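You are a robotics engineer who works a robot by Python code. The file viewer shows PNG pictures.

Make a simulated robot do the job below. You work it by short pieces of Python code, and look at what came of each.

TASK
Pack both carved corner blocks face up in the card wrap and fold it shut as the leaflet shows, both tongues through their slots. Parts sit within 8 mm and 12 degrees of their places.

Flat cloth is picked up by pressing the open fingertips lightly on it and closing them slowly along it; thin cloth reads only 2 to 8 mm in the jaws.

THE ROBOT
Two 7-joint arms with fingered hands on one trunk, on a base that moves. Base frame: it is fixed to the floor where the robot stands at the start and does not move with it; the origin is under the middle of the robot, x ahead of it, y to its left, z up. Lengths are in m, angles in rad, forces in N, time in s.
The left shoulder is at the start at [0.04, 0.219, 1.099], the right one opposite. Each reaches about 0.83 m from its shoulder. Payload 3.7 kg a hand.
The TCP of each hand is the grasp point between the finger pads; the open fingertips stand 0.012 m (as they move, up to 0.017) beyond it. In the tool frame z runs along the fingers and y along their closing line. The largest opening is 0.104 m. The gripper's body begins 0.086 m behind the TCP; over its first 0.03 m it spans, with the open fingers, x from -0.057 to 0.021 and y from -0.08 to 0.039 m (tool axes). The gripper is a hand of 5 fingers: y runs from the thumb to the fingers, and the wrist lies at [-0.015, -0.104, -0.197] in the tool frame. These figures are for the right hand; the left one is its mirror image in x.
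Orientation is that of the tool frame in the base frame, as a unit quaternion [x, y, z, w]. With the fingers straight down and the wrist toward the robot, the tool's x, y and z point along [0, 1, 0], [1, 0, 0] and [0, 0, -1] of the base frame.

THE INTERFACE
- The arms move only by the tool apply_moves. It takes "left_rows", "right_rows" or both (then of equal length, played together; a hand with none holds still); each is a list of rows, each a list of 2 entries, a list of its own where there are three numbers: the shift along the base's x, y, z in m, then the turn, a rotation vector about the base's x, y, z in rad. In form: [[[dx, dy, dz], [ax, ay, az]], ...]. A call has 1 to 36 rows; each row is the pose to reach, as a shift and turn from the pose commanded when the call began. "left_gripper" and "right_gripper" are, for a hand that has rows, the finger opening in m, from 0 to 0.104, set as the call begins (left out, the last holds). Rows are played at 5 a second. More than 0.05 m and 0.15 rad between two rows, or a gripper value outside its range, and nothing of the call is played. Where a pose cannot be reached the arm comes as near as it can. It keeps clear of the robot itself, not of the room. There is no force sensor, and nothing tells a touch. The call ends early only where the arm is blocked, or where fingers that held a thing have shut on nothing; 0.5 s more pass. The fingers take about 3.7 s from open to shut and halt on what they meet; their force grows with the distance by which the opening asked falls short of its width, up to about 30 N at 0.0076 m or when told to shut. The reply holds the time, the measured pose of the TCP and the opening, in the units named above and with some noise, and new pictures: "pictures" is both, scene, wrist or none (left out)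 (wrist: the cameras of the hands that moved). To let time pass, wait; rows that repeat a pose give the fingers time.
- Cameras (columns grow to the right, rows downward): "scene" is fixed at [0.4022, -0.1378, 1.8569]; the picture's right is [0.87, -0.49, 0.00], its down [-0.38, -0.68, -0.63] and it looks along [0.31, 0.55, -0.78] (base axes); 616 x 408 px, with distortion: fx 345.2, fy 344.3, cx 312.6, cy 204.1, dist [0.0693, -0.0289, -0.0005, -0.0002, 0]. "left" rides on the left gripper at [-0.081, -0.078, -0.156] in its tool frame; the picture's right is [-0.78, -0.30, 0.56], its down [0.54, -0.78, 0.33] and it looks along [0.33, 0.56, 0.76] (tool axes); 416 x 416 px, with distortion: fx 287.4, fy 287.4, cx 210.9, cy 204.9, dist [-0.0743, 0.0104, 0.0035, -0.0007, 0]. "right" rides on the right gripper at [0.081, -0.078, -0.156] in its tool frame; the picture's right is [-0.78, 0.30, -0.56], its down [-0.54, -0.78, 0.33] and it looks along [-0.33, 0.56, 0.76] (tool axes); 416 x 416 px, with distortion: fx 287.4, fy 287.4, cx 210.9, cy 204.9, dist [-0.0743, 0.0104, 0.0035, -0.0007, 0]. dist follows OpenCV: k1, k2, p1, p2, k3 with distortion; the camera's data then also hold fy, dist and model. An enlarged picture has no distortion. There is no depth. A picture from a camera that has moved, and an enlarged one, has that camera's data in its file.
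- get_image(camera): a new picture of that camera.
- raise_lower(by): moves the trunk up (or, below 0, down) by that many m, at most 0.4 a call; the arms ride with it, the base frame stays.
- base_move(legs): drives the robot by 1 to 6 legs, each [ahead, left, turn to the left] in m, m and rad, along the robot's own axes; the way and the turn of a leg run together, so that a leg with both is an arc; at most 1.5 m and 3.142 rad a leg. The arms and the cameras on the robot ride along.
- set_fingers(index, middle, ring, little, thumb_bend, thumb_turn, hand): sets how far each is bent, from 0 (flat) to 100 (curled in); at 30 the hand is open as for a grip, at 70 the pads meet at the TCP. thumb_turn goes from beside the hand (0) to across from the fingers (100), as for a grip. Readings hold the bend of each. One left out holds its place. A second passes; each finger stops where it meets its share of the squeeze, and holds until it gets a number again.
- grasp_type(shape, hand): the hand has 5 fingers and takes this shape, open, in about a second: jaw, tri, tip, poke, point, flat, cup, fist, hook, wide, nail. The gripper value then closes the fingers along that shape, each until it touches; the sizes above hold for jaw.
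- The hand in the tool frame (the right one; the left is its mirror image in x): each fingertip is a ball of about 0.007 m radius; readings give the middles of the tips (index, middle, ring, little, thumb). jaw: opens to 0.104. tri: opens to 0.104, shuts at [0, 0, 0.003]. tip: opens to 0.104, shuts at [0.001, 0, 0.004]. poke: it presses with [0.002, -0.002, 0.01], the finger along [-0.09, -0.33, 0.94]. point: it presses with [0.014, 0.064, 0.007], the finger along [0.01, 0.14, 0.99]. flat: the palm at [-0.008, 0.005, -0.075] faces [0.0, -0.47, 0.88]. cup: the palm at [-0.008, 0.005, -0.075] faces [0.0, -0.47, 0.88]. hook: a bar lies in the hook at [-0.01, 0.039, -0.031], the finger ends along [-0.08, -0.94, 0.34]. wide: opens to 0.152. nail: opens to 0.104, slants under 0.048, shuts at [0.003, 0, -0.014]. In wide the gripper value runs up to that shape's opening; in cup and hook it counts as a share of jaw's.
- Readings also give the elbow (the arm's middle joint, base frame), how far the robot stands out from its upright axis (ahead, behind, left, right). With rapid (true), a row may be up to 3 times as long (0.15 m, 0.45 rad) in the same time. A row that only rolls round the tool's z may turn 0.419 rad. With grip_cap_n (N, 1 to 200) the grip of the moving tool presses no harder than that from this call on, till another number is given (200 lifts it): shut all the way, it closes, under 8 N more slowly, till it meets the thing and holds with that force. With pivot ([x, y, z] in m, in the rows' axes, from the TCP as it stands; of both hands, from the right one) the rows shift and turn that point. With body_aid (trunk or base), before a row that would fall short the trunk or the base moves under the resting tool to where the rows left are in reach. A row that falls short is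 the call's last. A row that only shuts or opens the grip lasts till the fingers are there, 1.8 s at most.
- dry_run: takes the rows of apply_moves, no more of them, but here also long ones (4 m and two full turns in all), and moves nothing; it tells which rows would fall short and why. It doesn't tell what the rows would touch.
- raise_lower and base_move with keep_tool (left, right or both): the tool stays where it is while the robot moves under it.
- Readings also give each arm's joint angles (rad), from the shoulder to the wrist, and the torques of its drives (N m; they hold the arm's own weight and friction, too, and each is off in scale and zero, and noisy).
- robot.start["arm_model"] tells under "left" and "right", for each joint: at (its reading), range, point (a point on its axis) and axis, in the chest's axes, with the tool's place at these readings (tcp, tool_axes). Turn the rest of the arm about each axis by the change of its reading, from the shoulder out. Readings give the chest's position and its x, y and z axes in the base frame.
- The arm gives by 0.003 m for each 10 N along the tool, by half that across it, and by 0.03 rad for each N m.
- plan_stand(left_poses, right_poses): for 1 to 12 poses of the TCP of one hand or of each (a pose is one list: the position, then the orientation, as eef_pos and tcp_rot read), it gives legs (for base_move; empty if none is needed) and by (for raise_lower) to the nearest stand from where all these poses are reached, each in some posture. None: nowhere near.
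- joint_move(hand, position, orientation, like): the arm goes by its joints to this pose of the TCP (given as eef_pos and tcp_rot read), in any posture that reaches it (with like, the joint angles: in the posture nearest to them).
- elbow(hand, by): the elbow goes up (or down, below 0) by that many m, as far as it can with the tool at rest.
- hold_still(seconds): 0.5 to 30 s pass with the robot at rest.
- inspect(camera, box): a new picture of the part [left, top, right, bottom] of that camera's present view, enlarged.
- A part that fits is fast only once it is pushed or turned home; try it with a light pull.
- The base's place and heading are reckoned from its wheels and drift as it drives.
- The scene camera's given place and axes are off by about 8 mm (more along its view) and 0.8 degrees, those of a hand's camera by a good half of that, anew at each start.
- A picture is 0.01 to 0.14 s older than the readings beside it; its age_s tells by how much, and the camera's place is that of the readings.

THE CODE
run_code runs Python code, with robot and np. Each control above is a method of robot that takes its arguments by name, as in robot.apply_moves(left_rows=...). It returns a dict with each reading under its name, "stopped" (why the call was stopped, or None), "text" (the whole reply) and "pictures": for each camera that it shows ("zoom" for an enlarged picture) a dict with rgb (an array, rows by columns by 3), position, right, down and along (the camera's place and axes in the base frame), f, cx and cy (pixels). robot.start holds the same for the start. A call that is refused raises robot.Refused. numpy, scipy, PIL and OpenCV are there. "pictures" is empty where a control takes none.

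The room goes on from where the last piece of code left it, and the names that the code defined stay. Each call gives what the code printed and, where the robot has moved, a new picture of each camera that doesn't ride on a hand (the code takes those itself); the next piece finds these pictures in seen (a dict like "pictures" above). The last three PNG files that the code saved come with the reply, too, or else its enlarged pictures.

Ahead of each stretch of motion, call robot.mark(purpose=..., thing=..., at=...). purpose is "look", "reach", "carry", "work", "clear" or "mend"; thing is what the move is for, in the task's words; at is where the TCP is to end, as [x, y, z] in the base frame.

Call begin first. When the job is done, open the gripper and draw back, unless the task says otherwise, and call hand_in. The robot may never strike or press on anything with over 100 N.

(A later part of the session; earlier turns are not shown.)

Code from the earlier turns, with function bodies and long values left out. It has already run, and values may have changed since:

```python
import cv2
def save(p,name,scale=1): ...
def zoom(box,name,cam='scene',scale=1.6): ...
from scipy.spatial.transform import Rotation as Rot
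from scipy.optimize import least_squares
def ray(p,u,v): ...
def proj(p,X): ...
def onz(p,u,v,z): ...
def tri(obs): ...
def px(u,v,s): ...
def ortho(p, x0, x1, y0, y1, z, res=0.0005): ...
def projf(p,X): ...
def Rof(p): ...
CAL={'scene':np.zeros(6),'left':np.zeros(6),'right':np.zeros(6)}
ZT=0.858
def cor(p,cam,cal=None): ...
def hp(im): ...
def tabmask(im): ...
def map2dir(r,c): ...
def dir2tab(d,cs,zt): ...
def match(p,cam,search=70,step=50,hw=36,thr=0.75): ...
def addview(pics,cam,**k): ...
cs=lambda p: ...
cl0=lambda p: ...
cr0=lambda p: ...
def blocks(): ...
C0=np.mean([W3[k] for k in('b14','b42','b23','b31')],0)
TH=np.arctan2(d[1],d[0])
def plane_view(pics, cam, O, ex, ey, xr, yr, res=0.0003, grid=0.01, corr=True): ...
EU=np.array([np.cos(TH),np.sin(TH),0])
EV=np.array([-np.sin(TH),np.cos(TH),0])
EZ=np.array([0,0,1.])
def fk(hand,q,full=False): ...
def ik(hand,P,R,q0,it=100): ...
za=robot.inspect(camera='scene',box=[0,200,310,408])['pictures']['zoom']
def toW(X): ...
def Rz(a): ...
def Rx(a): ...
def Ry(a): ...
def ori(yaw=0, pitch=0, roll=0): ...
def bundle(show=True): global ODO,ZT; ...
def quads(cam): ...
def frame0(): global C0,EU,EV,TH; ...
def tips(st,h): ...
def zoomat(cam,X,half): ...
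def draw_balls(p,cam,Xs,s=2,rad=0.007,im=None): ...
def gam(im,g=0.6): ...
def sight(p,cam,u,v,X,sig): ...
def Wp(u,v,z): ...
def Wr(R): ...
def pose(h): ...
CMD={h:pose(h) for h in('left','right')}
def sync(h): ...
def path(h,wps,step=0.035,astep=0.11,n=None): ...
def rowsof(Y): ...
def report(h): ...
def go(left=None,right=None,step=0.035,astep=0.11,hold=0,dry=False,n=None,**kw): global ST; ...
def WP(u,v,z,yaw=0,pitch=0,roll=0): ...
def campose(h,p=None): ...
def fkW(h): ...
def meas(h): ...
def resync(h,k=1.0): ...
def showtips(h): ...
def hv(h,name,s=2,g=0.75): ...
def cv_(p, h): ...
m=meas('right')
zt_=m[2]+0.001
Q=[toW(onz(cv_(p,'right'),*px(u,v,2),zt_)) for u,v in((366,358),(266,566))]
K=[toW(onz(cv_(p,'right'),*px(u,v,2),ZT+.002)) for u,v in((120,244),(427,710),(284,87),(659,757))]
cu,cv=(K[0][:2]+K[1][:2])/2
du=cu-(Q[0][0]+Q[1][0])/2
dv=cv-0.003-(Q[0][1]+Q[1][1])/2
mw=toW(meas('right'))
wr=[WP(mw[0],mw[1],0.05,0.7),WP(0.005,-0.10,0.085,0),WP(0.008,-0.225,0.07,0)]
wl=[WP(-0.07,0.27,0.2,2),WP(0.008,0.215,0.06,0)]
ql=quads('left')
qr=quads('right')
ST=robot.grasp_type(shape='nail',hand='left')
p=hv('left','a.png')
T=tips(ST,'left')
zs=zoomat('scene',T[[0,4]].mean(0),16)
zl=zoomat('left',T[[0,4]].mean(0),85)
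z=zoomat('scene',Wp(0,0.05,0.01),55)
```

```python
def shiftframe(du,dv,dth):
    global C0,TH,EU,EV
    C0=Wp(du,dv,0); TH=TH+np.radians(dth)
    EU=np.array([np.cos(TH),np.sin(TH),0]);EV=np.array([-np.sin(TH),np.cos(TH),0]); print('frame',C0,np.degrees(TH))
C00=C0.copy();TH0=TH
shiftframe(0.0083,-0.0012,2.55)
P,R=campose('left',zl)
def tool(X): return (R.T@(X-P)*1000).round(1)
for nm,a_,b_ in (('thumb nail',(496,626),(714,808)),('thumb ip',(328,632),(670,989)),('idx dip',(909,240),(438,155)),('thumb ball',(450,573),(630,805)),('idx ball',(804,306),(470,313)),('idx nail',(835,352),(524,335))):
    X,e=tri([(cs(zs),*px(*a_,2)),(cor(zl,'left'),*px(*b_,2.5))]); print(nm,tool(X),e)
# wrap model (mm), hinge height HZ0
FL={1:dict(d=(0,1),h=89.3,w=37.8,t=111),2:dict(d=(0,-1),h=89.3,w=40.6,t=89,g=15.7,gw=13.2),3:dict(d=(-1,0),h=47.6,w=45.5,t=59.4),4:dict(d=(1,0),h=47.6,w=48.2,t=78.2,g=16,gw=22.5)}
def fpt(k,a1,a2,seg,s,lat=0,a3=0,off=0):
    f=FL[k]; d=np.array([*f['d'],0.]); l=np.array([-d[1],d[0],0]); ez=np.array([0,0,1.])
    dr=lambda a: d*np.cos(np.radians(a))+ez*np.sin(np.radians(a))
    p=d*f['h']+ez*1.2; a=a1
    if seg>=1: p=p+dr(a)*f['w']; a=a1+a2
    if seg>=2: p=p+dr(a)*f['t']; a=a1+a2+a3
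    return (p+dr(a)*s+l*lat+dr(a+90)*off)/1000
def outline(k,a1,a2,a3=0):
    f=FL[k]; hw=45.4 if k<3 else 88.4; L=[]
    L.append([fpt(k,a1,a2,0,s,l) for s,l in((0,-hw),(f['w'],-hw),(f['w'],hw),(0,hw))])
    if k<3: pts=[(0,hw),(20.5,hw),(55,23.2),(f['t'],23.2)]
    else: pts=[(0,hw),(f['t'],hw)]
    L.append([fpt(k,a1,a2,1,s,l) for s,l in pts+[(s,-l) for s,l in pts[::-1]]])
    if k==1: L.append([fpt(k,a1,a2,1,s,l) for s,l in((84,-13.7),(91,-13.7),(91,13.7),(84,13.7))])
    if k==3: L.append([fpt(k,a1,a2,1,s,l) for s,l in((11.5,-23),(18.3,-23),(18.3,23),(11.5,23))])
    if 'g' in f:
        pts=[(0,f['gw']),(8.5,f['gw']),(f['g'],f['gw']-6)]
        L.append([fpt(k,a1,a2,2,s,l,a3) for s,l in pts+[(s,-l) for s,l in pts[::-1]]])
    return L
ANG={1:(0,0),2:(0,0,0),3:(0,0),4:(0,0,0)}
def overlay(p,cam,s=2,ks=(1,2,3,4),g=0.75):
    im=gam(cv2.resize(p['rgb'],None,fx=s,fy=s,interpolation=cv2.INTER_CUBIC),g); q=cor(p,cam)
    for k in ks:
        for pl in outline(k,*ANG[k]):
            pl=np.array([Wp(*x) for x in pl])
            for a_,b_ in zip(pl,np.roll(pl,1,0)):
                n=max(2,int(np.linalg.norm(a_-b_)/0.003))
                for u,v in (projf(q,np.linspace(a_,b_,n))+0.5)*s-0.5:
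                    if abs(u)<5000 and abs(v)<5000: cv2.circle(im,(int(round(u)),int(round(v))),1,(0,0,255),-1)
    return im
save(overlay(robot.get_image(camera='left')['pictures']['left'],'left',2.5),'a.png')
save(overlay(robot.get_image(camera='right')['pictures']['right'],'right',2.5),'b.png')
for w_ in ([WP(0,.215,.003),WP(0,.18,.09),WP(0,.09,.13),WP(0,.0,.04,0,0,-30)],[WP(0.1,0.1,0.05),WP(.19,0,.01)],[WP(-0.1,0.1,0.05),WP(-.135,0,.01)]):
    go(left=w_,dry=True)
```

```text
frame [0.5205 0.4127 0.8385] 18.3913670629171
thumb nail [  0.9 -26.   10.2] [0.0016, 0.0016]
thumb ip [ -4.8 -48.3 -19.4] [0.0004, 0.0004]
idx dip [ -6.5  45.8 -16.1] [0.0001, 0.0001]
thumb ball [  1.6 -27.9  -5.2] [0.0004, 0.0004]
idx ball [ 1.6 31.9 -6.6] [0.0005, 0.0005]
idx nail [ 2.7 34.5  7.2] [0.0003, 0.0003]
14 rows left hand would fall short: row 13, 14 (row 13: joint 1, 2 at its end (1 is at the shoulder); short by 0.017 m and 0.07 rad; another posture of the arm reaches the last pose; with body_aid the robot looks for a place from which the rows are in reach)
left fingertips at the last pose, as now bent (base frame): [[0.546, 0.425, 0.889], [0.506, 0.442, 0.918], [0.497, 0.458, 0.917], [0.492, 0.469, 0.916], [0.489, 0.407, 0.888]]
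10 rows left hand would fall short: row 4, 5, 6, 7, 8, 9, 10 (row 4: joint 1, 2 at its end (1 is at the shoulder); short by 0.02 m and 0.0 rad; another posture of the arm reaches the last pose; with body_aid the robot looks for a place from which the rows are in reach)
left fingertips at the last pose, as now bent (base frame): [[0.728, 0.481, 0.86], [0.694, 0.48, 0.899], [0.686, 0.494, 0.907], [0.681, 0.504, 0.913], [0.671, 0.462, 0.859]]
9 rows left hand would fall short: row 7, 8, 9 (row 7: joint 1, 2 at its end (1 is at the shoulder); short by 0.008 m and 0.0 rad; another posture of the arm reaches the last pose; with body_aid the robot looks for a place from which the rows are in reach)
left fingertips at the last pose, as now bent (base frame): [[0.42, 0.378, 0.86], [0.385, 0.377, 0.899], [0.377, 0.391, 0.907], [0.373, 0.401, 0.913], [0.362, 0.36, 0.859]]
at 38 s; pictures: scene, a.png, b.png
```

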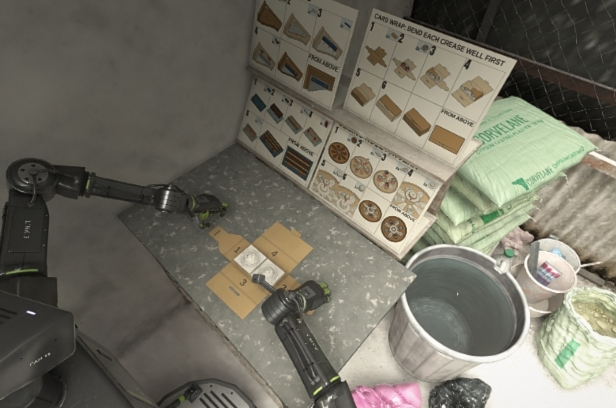

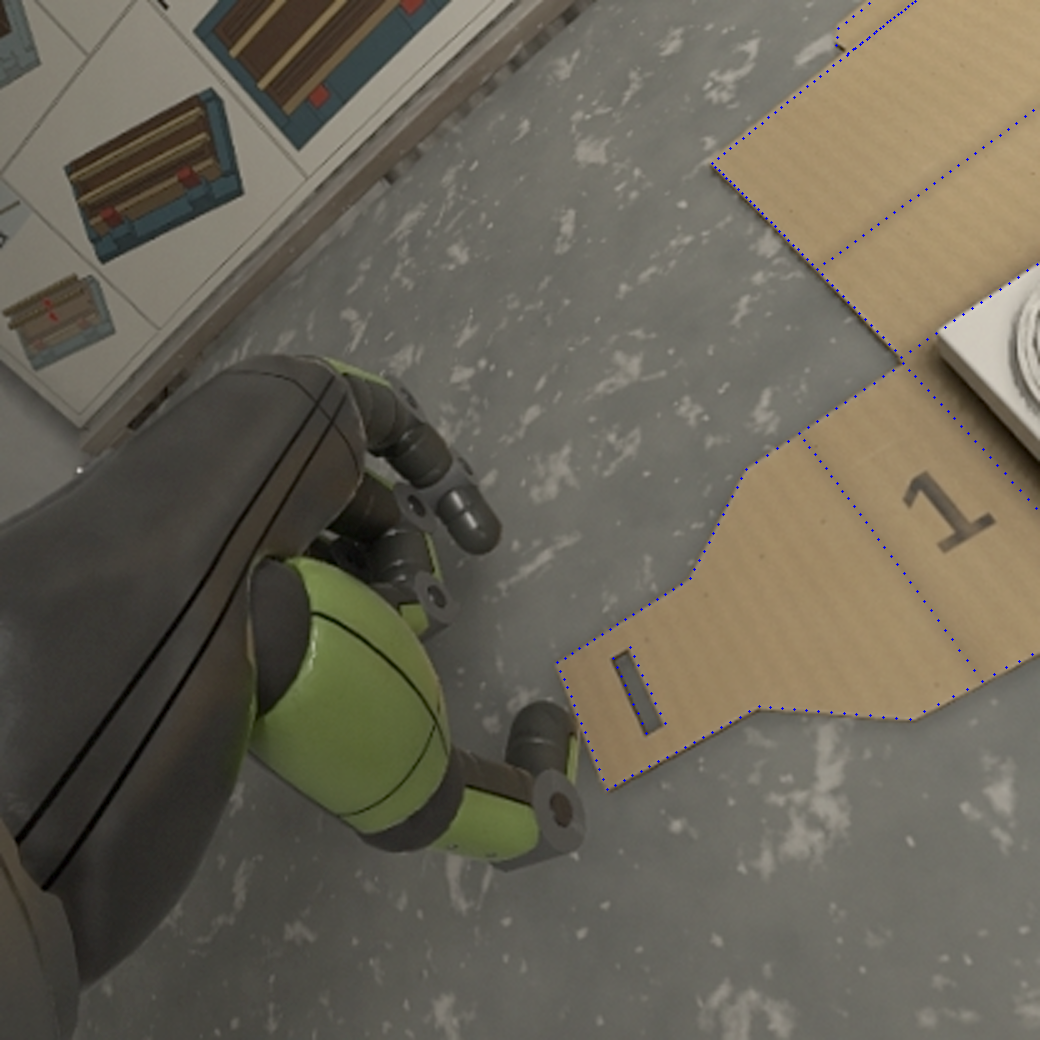

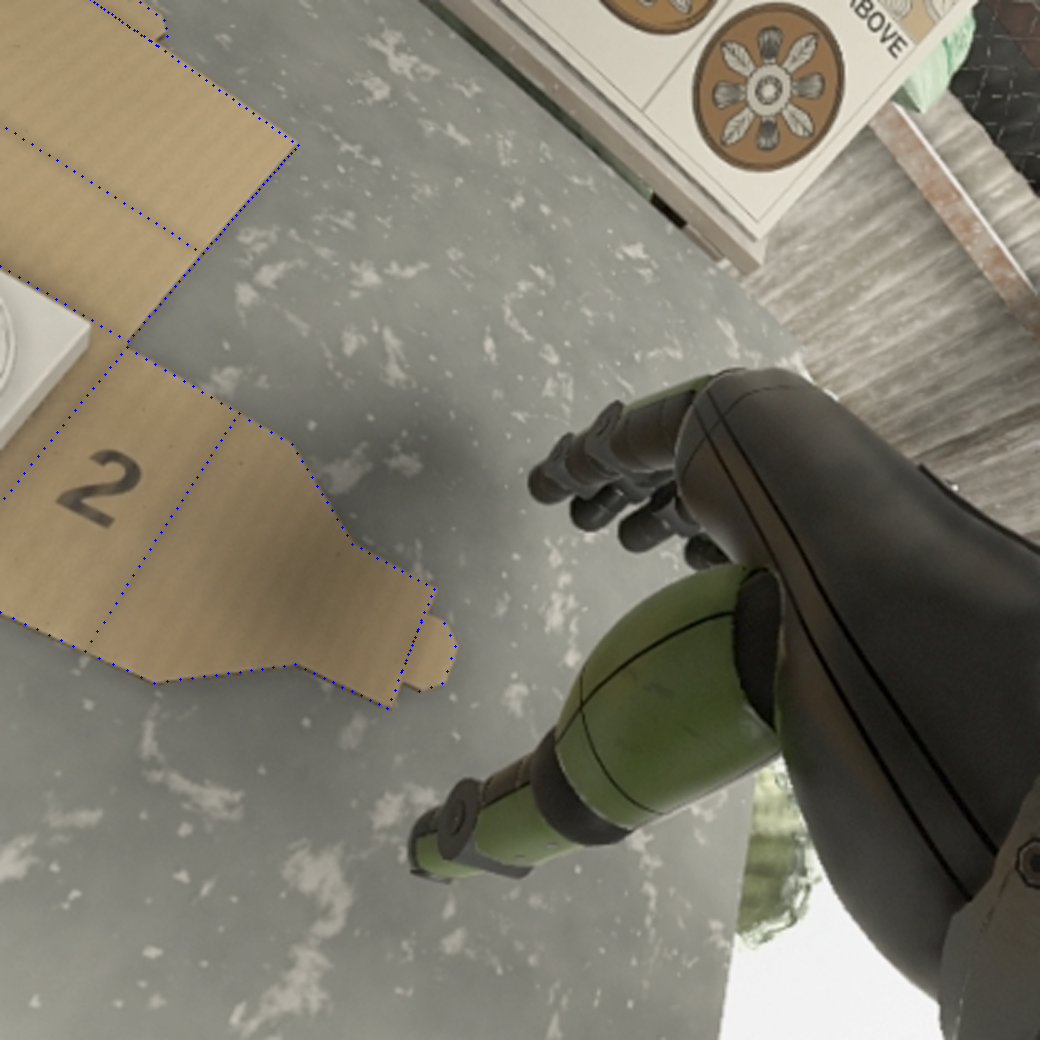

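```python
def chest(): return np.array(ST['chest position']),np.array(ST['chest axes']).T
def ikW(h,PR,q0):
    c,A=chest(); return ik(h,A.T@(PR[0]-c),A.T@PR[1],q0)
q0=np.array(ST['left_joint angles']); c,A=chest()
tgt=WP(0,0.218,0.06)
for sd in ([0.9,0.7,-0.9,1.75,0.8,-1.3,0.6],[1.3,0.8,-1.4,1.75,0.8,-1.0,0.8],[0.5,0.7,-0.4,1.75,0.8,-1.4,0.3]):
    q1,e=ikW('left',tgt,sd); print(q1.round(2),e)
    for s_ in np.linspace(0,1,7):
        P,R,pts,_=fk('left',q0+(q1-q0)*s_,True)
        print('  ',toW(c+A@P).round(3),'elbow',toW(c+A@pts[3]).round(3),'wrist',toW(c+A@pts[5]).round(3),'z axis',(A@R)[:,2].round(2))
```

```text
[ 0.92  1.01 -0.92  1.83  0.88 -1.2   0.68] 3.321082750196563e-16
   [0.008 0.212 0.065] elbow [-0.306  0.362  0.42 ] wrist [-0.096  0.231  0.263] z axis [-0.  0. -1.]
   [-0.016  0.356  0.114] elbow [-0.385  0.401  0.431] wrist [-0.132  0.324  0.302] z axis [ 0.01  0.15 -0.99]
   [-0.064  0.439  0.117] elbow [-0.45   0.427  0.4  ] wrist [-0.176  0.385  0.304] z axis [-0.    0.16 -0.99]
   [-0.094  0.454  0.084] elbow [-0.482  0.438  0.342] wrist [-0.198  0.405  0.276] z axis [-0.01  0.08 -1.  ]
   [-0.084  0.408  0.045] elbow [-0.472  0.436  0.278] wrist [-0.185  0.382  0.243] z axis [ 0.   -0.01 -1.  ]
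   [-0.045  0.321  0.034] elbow [-0.423  0.419  0.231] wrist [-0.146  0.322  0.233] z axis [ 0.   -0.06 -1.  ]
   [0.    0.218 0.06 ] elbow [-0.35   0.389  0.22 ] wrist [-0.104  0.233  0.257] z axis [-0. -0. -1.]
[ 1.18  1.08 -1.27  1.83  0.94 -1.08  0.78] 2.8308387039081136e-16
   [0.008 0.212 0.065] elbow [-0.306  0.362  0.42 ] wrist [-0.096  0.231  0.263] z axis [-0.  0. -1.]
   [-0.02   0.363  0.116] elbow [-0.388  0.399  0.437] wrist [-0.136  0.33   0.304] z axis [ 0.01  0.14 -0.99]
   [-0.072  0.446  0.117] elbow [-0.456  0.425  0.409] wrist [-0.183  0.393  0.304] z axis [ 0.01  0.14 -0.99]
   [-0.1    0.454  0.079] elbow [-0.487  0.438  0.352] wrist [-0.205  0.411  0.272] z axis [ 0.02  0.04 -1.  ]
   [-0.085  0.4    0.04 ] elbow [-0.472  0.437  0.292] wrist [-0.188  0.384  0.237] z axis [ 0.03 -0.06 -1.  ]
   [-0.043  0.31   0.032] elbow [-0.418  0.425  0.256] wrist [-0.145  0.319  0.23 ] z axis [ 0.02 -0.1  -1.  ]
   [0.    0.218 0.06 ] elbow [-0.346  0.399  0.262] wrist [-0.104  0.233  0.257] z axis [-0. -0. -1.]
[ 0.74  0.91 -0.65  1.83  0.8  -1.32  0.57] 5.59118893932977e-17
   [0.008 0.212 0.065] elbow [-0.306  0.362  0.42 ] wrist [-0.096  0.231  0.263] z axis [-0.  0. -1.]
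   [-0.014  0.353  0.112] elbow [-0.385  0.403  0.425] wrist [-0.131  0.322  0.301] z axis [ 0.01  0.15 -0.99]
   [-0.061  0.437  0.117] elbow [-0.449  0.429  0.389] wrist [-0.173  0.381  0.302] z axis [-0.01  0.18 -0.98]
   [-0.092  0.455  0.085] elbow [-0.482  0.439  0.326] wrist [-0.195  0.402  0.276] z axis [-0.02  0.11 -0.99]
   [-0.085  0.413  0.046] elbow [-0.473  0.432  0.257] wrist [-0.185  0.381  0.244] z axis [-0.02  0.02 -1.  ]
   [-0.047  0.327  0.033] elbow [-0.425  0.41   0.202] wrist [-0.147  0.322  0.233] z axis [-0.01 -0.03 -1.  ]
   [0.    0.218 0.06 ] elbow [-0.351  0.372  0.18 ] wrist [-0.104  0.233  0.257] z axis [-0. -0. -1.]
at 38 s; pictures: none, as the robot has not moved
```

```python
q1,e=ikW('left',tgt,[0.9,0.7,-0.9,1.75,0.8,-1.3,0.6])
qm=(q0+q1)/2; qm[3]=2.2
via=WP(-0.13,0.26,0.09)
qm,e=ikW('left',via,qm); print(qm,e)
for qa,qb in((q0,qm),(qm,q1)):
    for s_ in np.linspace(0,1,6):
        P,R,pts,_=fk('left',qa+(qb-qa)*s_,True)
        print('  ',toW(c+A@P).round(3),'elbow',toW(c+A@pts[3]).round(3),'wrist',toW(c+A@pts[5]).round(3),'z axis',(A@R)[:,2].round(2))
za_=za
for u,v in ((380,700),(550,545),(700,420)): print('wall',toW(onz(cs(za),u/2,v/2,0)))
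```

```text
[ 0.1524  1.4795 -0.2281  2.254   1.0227 -1.0704  0.7676] 2.9482817305821753e-16
   [0.008 0.212 0.065] elbow [-0.306  0.362  0.42 ] wrist [-0.096  0.231  0.263] z axis [-0.  0. -1.]
   [-0.025  0.289  0.096] elbow [-0.365  0.392  0.431] wrist [-0.133  0.28   0.291] z axis [-0.02  0.09 -1.  ]
   [-0.066  0.331  0.107] elbow [-0.419  0.416  0.418] wrist [-0.172  0.309  0.302] z axis [-0.04  0.11 -0.99]
   [-0.101  0.337  0.103] elbow [-0.46   0.431  0.385] wrist [-0.204  0.317  0.3  ] z axis [-0.04  0.09 -1.  ]
   [-0.122  0.311  0.093] elbow [-0.481  0.439  0.34 ] wrist [-0.224  0.305  0.292] z axis [-0.03  0.04 -1.  ]
   [-0.13  0.26  0.09] elbow [-0.479  0.438  0.29 ] wrist [-0.234  0.275  0.287] z axis [-0. -0. -1.]
   [-0.13  0.26  0.09] elbow [-0.479  0.438  0.29 ] wrist [-0.234  0.275  0.287] z axis [-0. -0. -1.]
   [-0.108  0.266  0.079] elbow [-0.465  0.433  0.264] wrist [-0.214  0.282  0.275] z axis [ 0.02 -0.03 -1.  ]
   [-0.084  0.262  0.069] elbow [-0.444  0.426  0.242] wrist [-0.19   0.281  0.265] z axis [ 0.02 -0.05 -1.  ]
   [-0.057  0.252  0.061] elbow [-0.417  0.416  0.226] wrist [-0.163  0.272  0.257] z axis [ 0.02 -0.05 -1.  ]
   [-0.029  0.236  0.058] elbow [-0.385  0.404  0.219] wrist [-0.134  0.256  0.254] z axis [ 0.01 -0.04 -1.  ]
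   [0.    0.218 0.06 ] elbow [-0.35   0.389  0.22 ] wrist [-0.104  0.233  0.257] z axis [-0. -0. -1.]
wall [-0.6684  0.553  -0.8385]
wall [-0.4244  0.5592 -0.8385]
wall [-0.1899  0.551  -0.8385]
at 38 s; pictures: none, as the robot has not moved
```

```python
def jm(h,PR,like):
    global ST
    ST=robot.joint_move(hand=h,position=[float(x) for x in PR[0]],orientation=Rot.from_matrix(PR[1]).as_quat().tolist(),like=[float(x) for x in like])
    CMD[h]=PR; print(ST['stopped']); report(h)
robot.mark(purpose='reach',thing='flap 1 of the card wrap',at=tgt[0].tolist())
jm('left',via,qm)
if not ST['stopped']: jm('left',tgt,q1)
ql=quads('left');addview(ql,'left',search=25,step=40,hw=30);bundle()
print(toW(meas('left')),ST['left_fingertips'],ST['left_width'])
save(overlay(robot.get_image(camera='left')['pictures']['left'],'left',2),'a.png')
```

```text
None
left W [-130.3  260.1   89.9] err [-0.3 -0.  -0.1] aerr 0.1 w 0.0537 q [ 0.15  1.46 -0.21  2.26  1.01 -1.1   0.76] elbow [-0.48  0.44  0.28]
None
left W [  0.7 217.3  60.6] err [ 0.9 -0.5  0.6] aerr 0.3 w 0.0537 q [ 0.91  1.01 -0.9   1.83  0.87 -1.21  0.67] elbow [-0.35  0.39  0.22]
left 214 matches
{'scene': array([-0.0049,  0.0033, -0.0286, -0.0081,  0.0152,  0.016 ]), 'left': array([ 0.0012,  0.0011,  0.0006, -0.0108,  0.0008, -0.0081]), 'right': array([ 0.0025,  0.0012, -0.0018, -0.0014, -0.0046,  0.002 ])} ZT 0.8385 +- 0.0007 odo [-0.0019 -0.0015 -0.004 ]
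right 0.16 [-0.     -0.0001  0.0004  0.0015 -0.001   0.0014]
right 0.08 [-0.0005  0.0001 -0.0004  0.0008 -0.0009 -0.0005]
left 0.12 [-0.0004  0.0003 -0.0007  0.0002 -0.0014 -0.0003]
right 0.13 [ 0.0001 -0.0001  0.0001  0.0003  0.0003  0.0015]
left 0.09 [-0.      0.0001 -0.0001 -0.0001  0.0006 -0.0001]
[0.0001 0.2173 0.0599] [[-0.0009, 0.033, -0.009], [0.0084, -0.0031, -0.0474], [0.0255, -0.0071, -0.0553], [0.0375, -0.0071, -0.0621], [-0.0001, -0.0354, -0.0099]] 0.0537
at 43 s; pictures: scene, a.png
```

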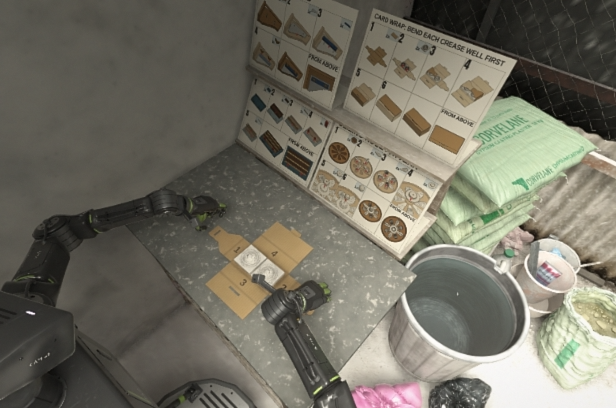

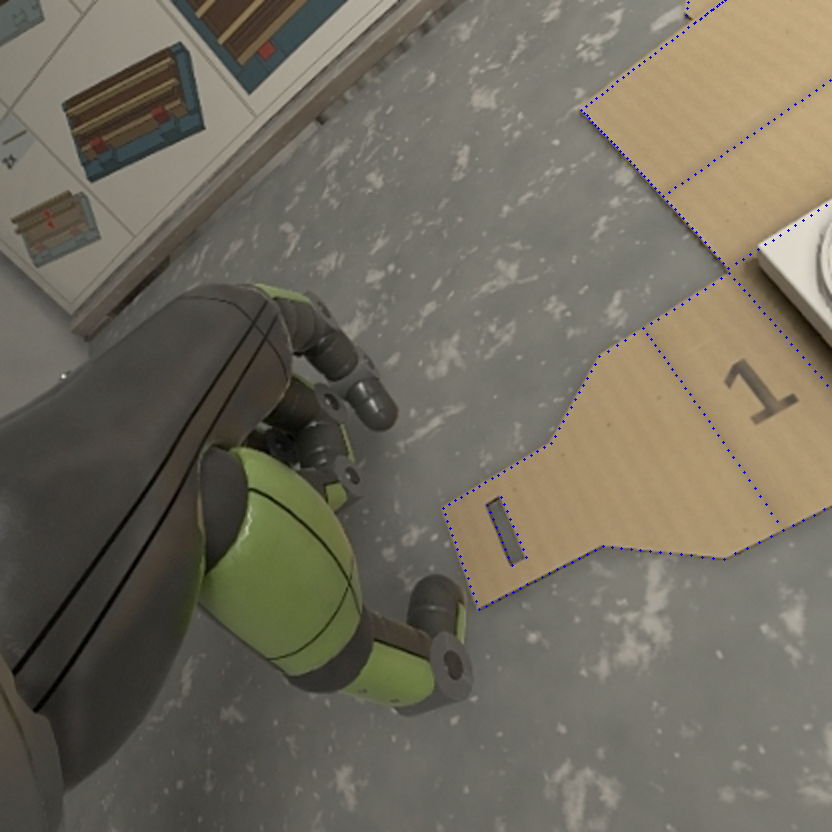

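```python
def locate(h,pics=None,search=18,step=36,hw=26):
    # true camera pose from the table's texture; returns the correction for cor()
    if pics is None: pics=quads(h)
    o=[]
    for p in pics: o+=match(p,h,search=search,step=step,hw=hw)
    if len(o)<10: print('few matches',len(o)); return CAL[h].copy(),campose(h,pics[0])
    P=dir2tab(np.array([a for a,b in o]),CAL['scene'],ZT); dh=np.array([b for a,b in o]); R0_=Rof(pics[0]); o0=np.array(pics[0]['position'])
    def res(e):
        c=CAL[h]+e; d=(P-(o0+R0_@c[:3]))@(R0_@cv2.Rodrigues(c[3:])[0]); d/=np.linalg.norm(d,axis=1,keepdims=True)
        rr=(d-dh)/0.0005; nr=np.linalg.norm(rr,axis=1,keepdims=True); rr=rr*np.sqrt(np.log1p(nr**2)/(nr**2+1e-12))
        return np.concatenate([rr.ravel(),e[:3]/0.001,e[3:]/0.002])
    e=least_squares(res,np.zeros(6),x_scale=0.002).x
    q=cor(pics[0],h,e); PR=campose(h,q)
    print(h,len(o),'true TCP',(toW(PR[0])*1000).round(1))
    return CAL[h]+e,PR
CMD['left']=((meas('left')+pose('left')[0])/2,CMD['left'][1])
robot.mark(purpose='reach',thing='flap 1 of the card wrap',at=Wp(0.001,0.224,0.0).tolist())
r=go(left=[WP(0.001,0.224,0.025),WP(0.001,0.224,0.003)],step=0.015)
print(ST['left_joint torques'],ST['left_fingertips'][0],ST['left_fingertips'][4]);c_,PR=locate('left')
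T=tips(ST,'left')
zs=zoomat('scene',T[[0,4]].mean(0),16); save(gam(zs['rgb']),'a.png',2)
zl=zoomat('left',T[[0,4]].mean(0),85); save(gam(zl['rgb']),'b.png',2.5)
```

```text
left W [  1.7 226.    2.8] err [ 0.   2.1 -0.2] aerr 0.3 w 0.0537 q [ 0.8   0.99 -0.92  1.76  0.8  -1.08  0.67] elbow [-0.36  0.39  0.2 ]
[8.66, 6.05, 7.75, 2.29, -0.59, 0.72, 0.04] [-0.0009, 0.033, -0.009] [-0.0001, -0.0354, -0.0099]
left 230 true TCP [  0.2 225.5   1.8]
at 44 s; pictures: scene, a.png, b.png
```

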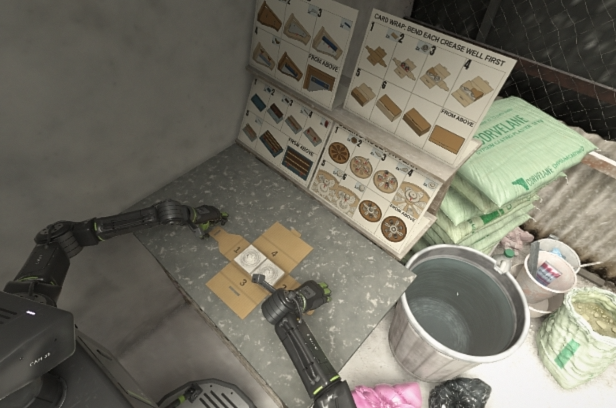

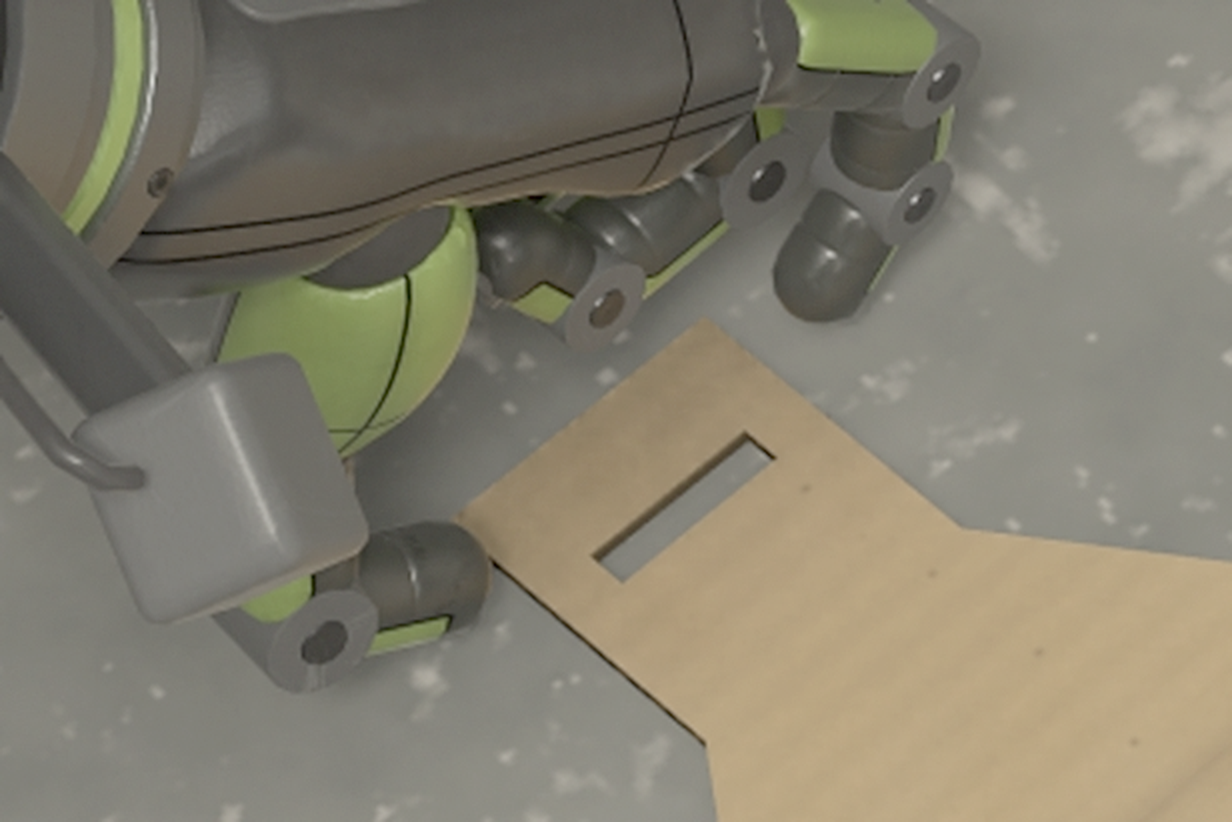

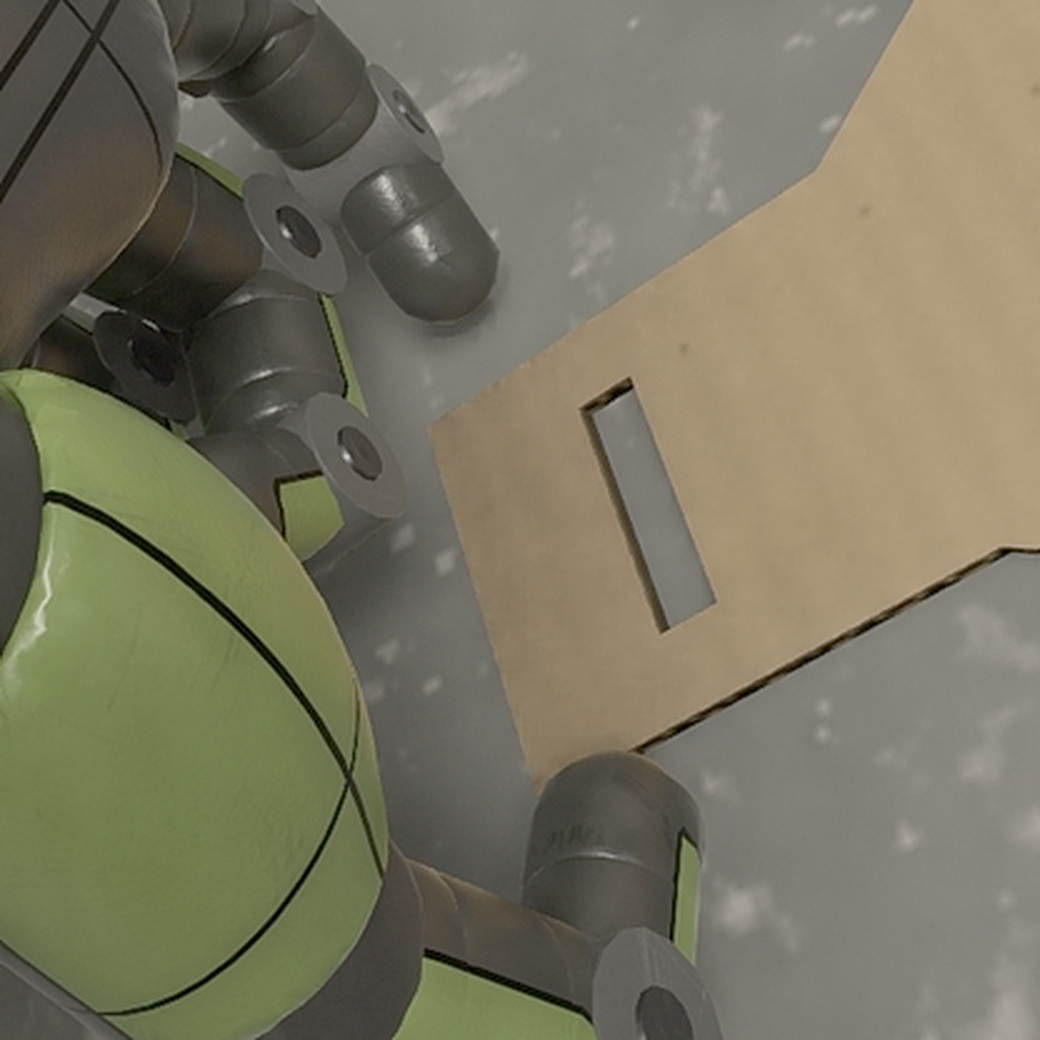

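```python
def rel(h,du=0,dv=0,dz=0): return (CMD[h][0]+du*EU+dv*EV+dz*EZ,CMD[h][1])
def tipinfo(h): print(h,'tq',ST[h+'_joint torques'],'idx',ST[h+'_fingertips'][0],'th',ST[h+'_fingertips'][4],'w',ST[h+'_width'])
def closeup(h,hs=16,hl=85):
    T=tips(ST,h)
    zs=zoomat('scene',T[[0,4]].mean(0),hs); save(gam(zs['rgb']),'a.png',1.5)
    zl=zoomat(h,T[[0,4]].mean(0),hl); save(gam(zl['rgb']),'b.png',2); return zs,zl
r=go(left=[rel('left',0.0005,-0.001,-0.0038)],step=0.003); tipinfo('left'); c_,PR=locate('left')
r=go(left=[CMD['left']],left_gripper=0.0,grip_cap_n=5,hold=1); tipinfo('left'); c_,PR=locate('left')
zs,zl=closeup('left')
```

```text
left W [  2.4 224.   -1.9] err [ 0.5  1.2 -1.1] aerr 0.3 w 0.0536 q [ 0.79  0.99 -0.93  1.76  0.79 -1.07  0.67] elbow [-0.36  0.39  0.2 ]
left tq [8.33, 5.35, 6.32, 1.96, -0.32, 0.6, 0.04] idx [0.0004, 0.0336, -0.0095] th [-0.0003, -0.0349, -0.0105] w 0.0536
left 240 true TCP [  0.5 224.1  -0.7]
left W [  2.4 224.7  -2.1] err [ 0.3  1.9 -1.3] aerr 0.3 w 0.0002 q [ 0.79  0.99 -0.93  1.76  0.79 -1.07  0.67] elbow [-0.36  0.38  0.2 ]
left tq [8.76, 6.17, 7.24, 2.22, -0.53, 0.72, 0.07] idx [-0.004, 0.0054, -0.013] th [-0.0015, -0.0071, -0.0138] w 0.0002
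left 241 true TCP [  0.6 223.9  -1.9]
at 49 s; pictures: scene, a.png, b.png
```

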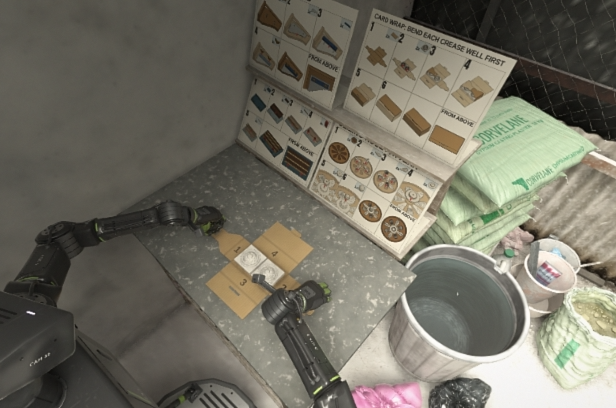

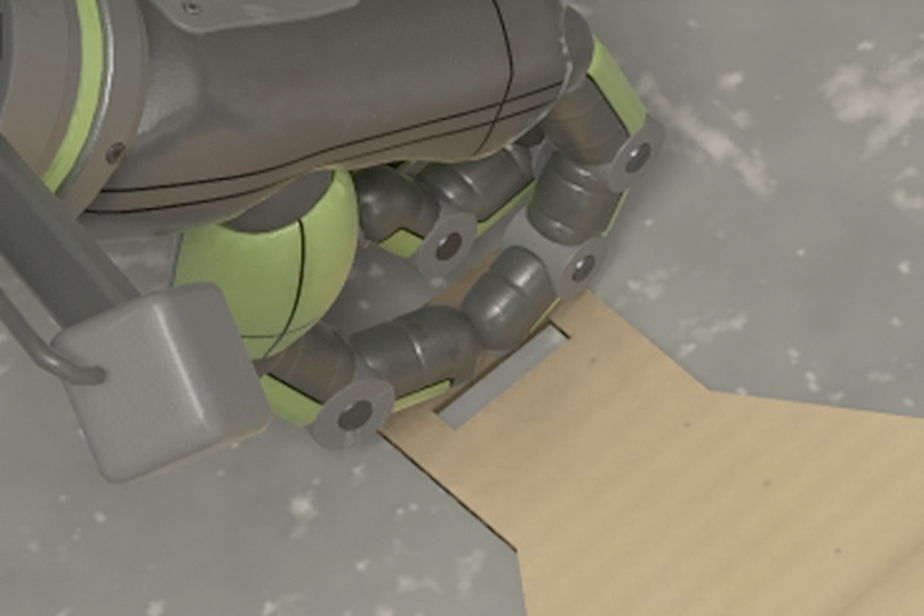

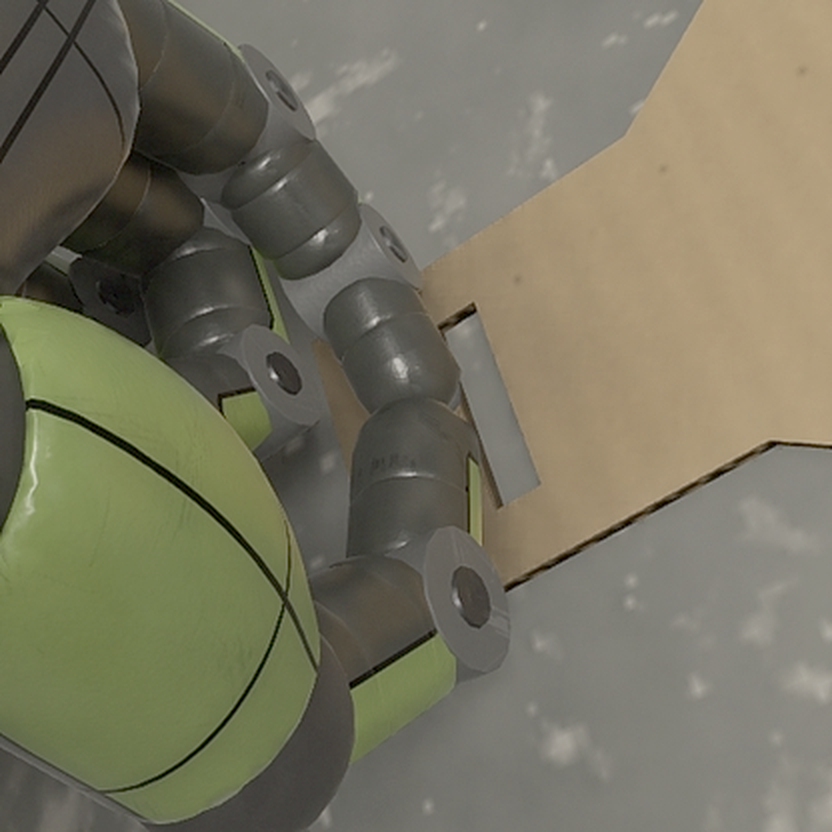

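```python
robot.mark(purpose='mend',thing='flap 1 of the card wrap',at=Wp(0.001,0.224,-0.004).tolist())
r=go(left=[rel('left',0,0,0.002)],left_gripper=0.043,hold=2); tipinfo('left')
zs,zl=closeup('left')
```

```text
left W [  1.1 224.2   0.2] err [-0.8  1.  -1. ] aerr 0.3 w 0.0427 q [ 0.79  0.99 -0.92  1.76  0.79 -1.08  0.68] elbow [-0.36  0.39  0.2 ]
left tq [8.99, 6.15, 7.68, 2.41, -0.44, 0.7, 0.07] idx [-0.0011, 0.0291, -0.0138] th [-0.0008, -0.0293, -0.0151] w 0.0427
at 50 s; pictures: scene, a.png, b.png
```

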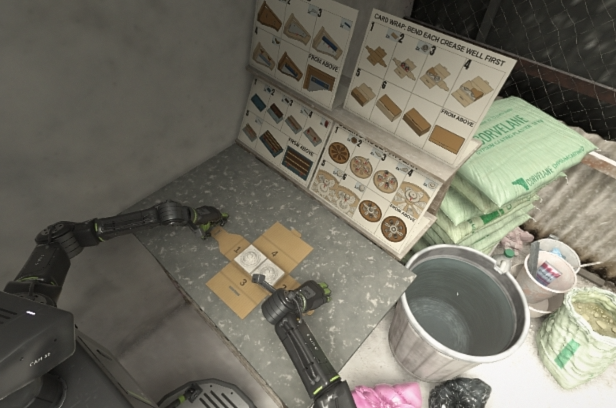

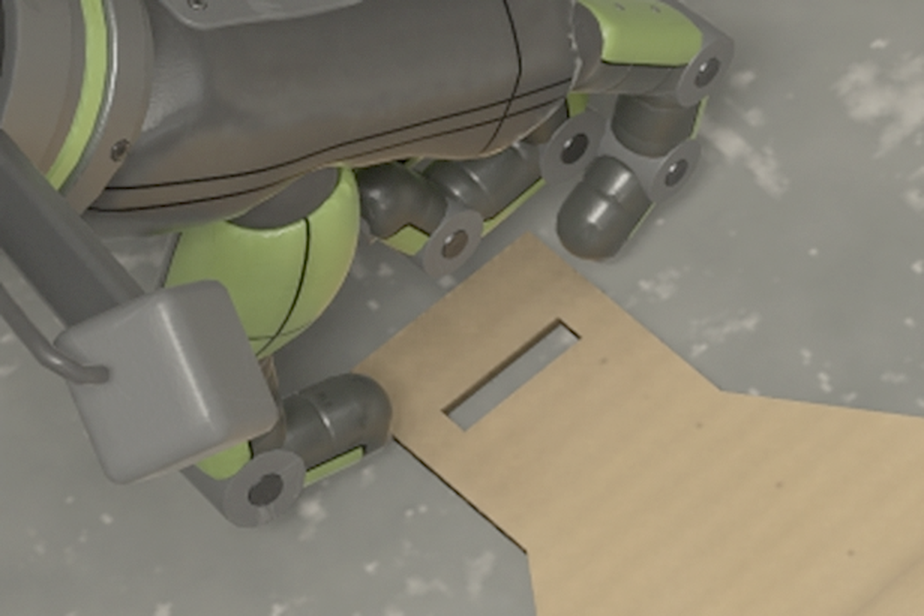

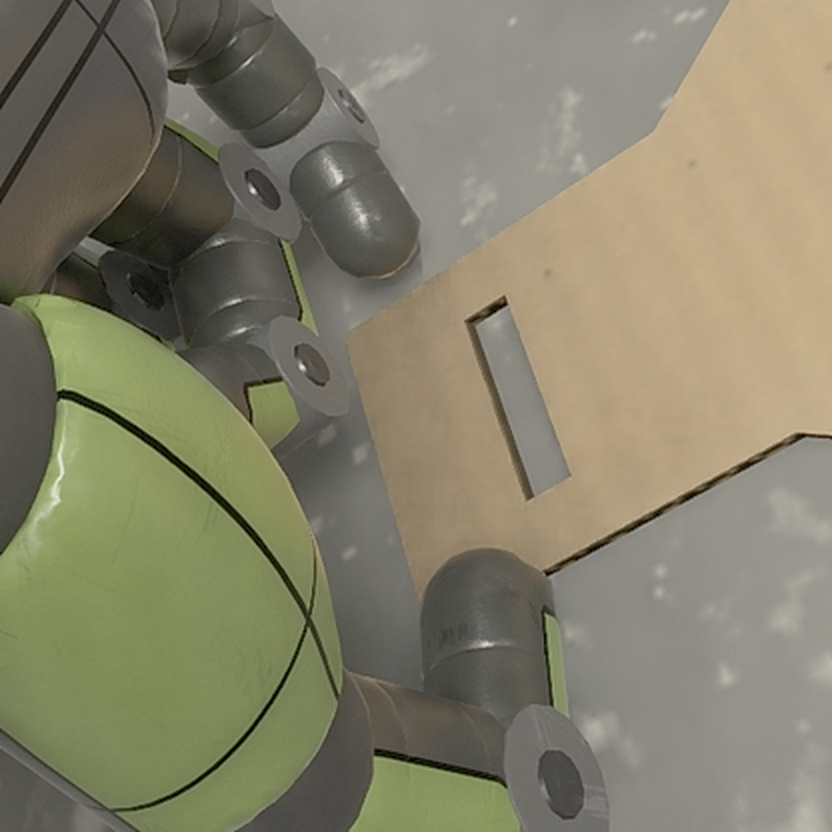

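```python
r=go(left=[rel('left',0,0,-0.0072)],step=0.004); tipinfo('left'); c_,PR=locate('left')
r=go(left=[CMD['left']],left_gripper=0.02,grip_cap_n=5); tipinfo('left'); c_,PR=locate('left')
zs,zl=closeup('left')
```

```text
left W [  0.4 223.9  -5.1] err [-1.3  0.5  0.9] aerr 0.3 w 0.0431 q [ 0.78  0.99 -0.93  1.75  0.78 -1.06  0.68] elbow [-0.36  0.38  0.2 ]
left tq [7.29, 5.25, 6.53, 2.07, -0.31, 0.43, 0.08] idx [-0.0011, 0.0291, -0.0138] th [-0.001, -0.03, -0.0142] w 0.0431
left 238 true TCP [ -0.1 224.   -6.1]
left W [  0.4 223.7  -5.3] err [-1.3  0.3  0.7] aerr 0.2 w 0.0416 q [ 0.78  0.98 -0.93  1.75  0.78 -1.06  0.68] elbow [-0.36  0.39  0.2 ]
left tq [7.2, 4.87, 6.16, 2.8, -0.11, 0.53, 0.12] idx [-0.001, 0.0284, -0.0141] th [-0.0013, -0.0284, -0.0155] w 0.0416
left 239 true TCP [ -0.2 223.8  -6.2]
at 51 s; pictures: scene, a.png, b.png
```

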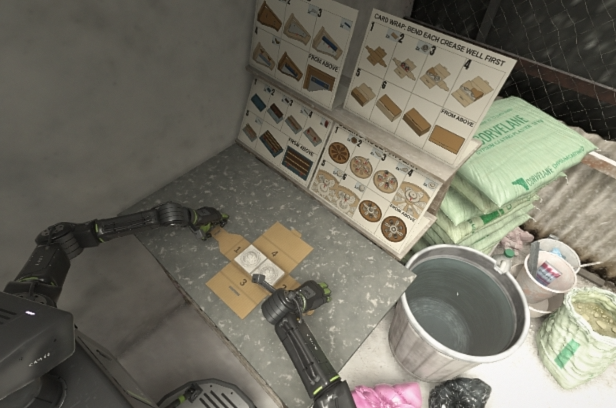

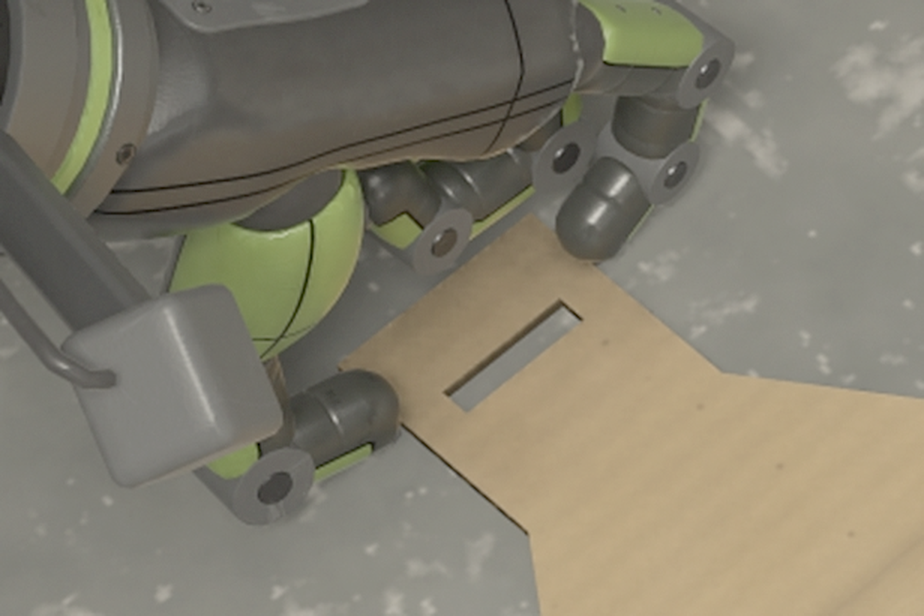

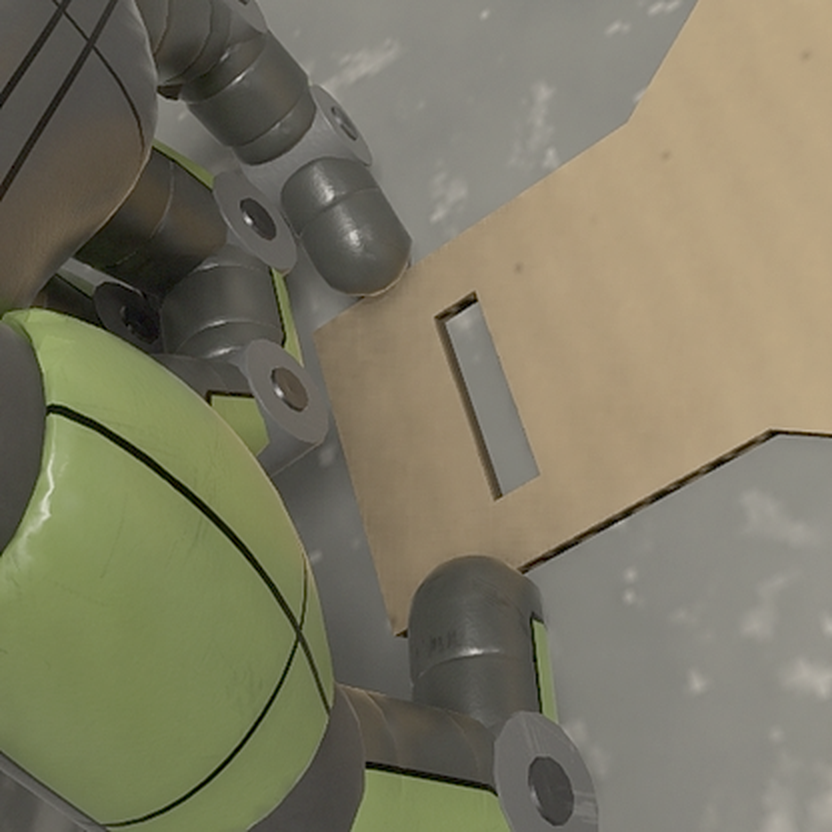

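```python
def TP(X,pt,yaw=0,pitch=0,roll=0):
    R=Wr(ori(yaw,pitch,roll)); return (Wp(*X)-R@np.array(pt),R)
NP=[0,0,-0.0072]
print(toW(CMD['left'][0]))
CMD['left']=(Wp(0,0.2238,-0.007),CMD['left'][1])
robot.mark(purpose='work',thing='flap 1 of the card wrap',at=TP(fpt(1,50,0,1,96.7),NP)[0].tolist())
r=go(left=[TP(fpt(1,a,0,1,96.7),NP,0,0,a*0.8) for a in (4,8,12)],step=0.008); tipinfo('left')
zs,zl=closeup('left',24,120)
ANG[1]=(12,0); save(overlay(zl,'left',2),'b.png');save(overlay(zs,'scene',1.5),'a.png')
```

```text
[ 0.0015  0.223  -0.006 ]
left W [  1.6 223.9  24.5] err [0.9 2.2 2.5] aerr 0.2 w 0.0411 q [ 0.87  0.94 -0.96  1.82  0.65 -1.27  0.7 ] elbow [-0.34  0.38  0.2 ]
left tq [9.27, 4.87, 7.12, 2.1, -0.62, 0.43, 0.01] idx [-0.0019, 0.0265, -0.0139] th [-0.0013, -0.0284, -0.0155] w 0.0411
at 53 s; pictures: scene, b.png, a.png
```

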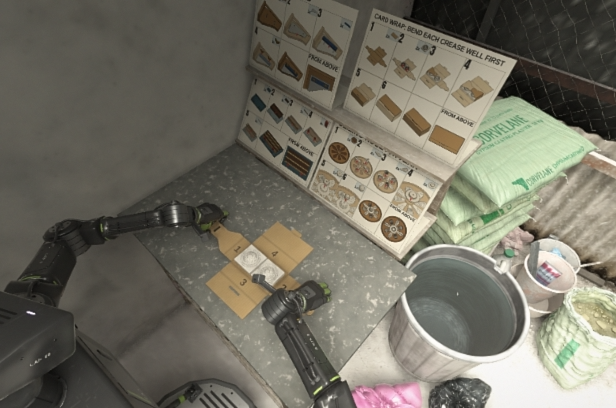

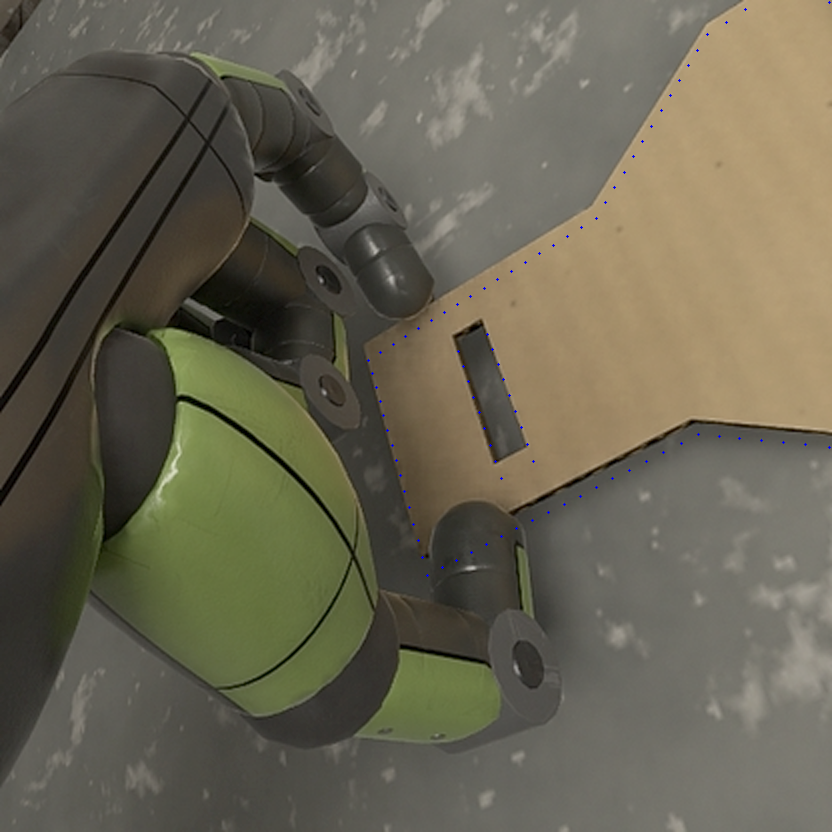

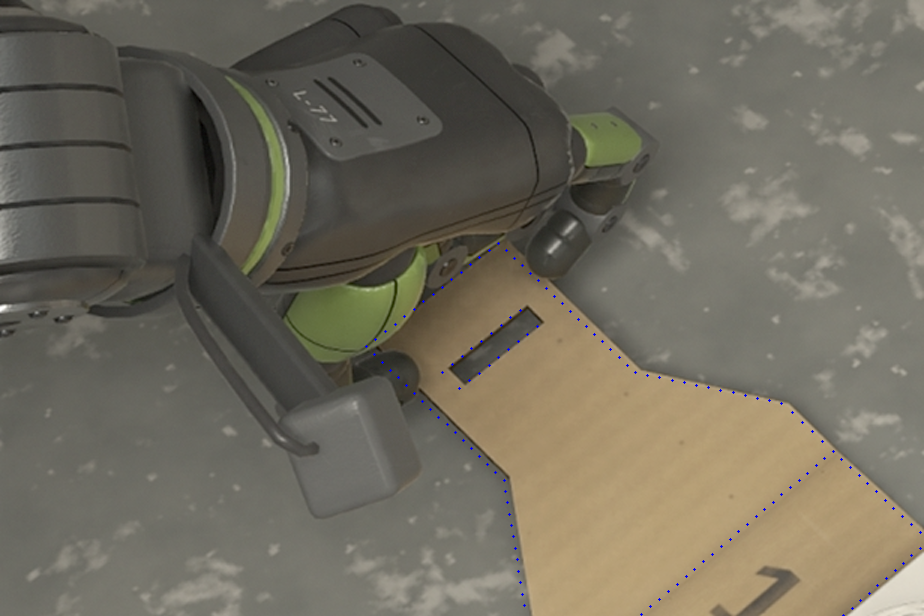

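```python
resync('left',0.7)
r=go(left=[TP(fpt(1,a,0,1,96.5)+[0.001,0,0],NP,0,0,ro) for a,ro in ((24,15),(36,18),(48,19),(60,19))],step=0.012); tipinfo('left')
ANG[1]=(60,0)
def views(X=None,half=42,cams=('left','right'),ks=(1,2,3,4)):
    out={}
    out['scene']=zoomat('scene',Wp(0,0,0.03) if X is None else Wp(*X),half); save(overlay(out['scene'],'scene',2,ks),'a.png')
    for h,n in zip(cams,('b.png','c.png')):
        out[h]=robot.get_image(camera=h)['pictures'][h]; save(overlay(out[h],h,2,ks),n)
    return out
V_=views((0,0.08,0.05),cams=('left',))
```

```text
STOPPED stopped in row 11 (left hand): the held thing left the tool; the commanded pose is now the measured one
left W [  0.1 157.3 110. ] err [-0.4 -1.7 -0.7] aerr 0.3 w 0.0288 q [ 1.1   0.73 -1.02  1.91  0.59 -1.7   0.73] elbow [-0.28  0.33  0.22]
left tq [10.35, 1.88, 7.28, 2.2, -0.83, 0.23, 0.04] idx [-0.0013, 0.0199, -0.0143] th [-0.0018, -0.023, -0.0147] w 0.0288
at 55 s; pictures: scene, a.png, b.png
```

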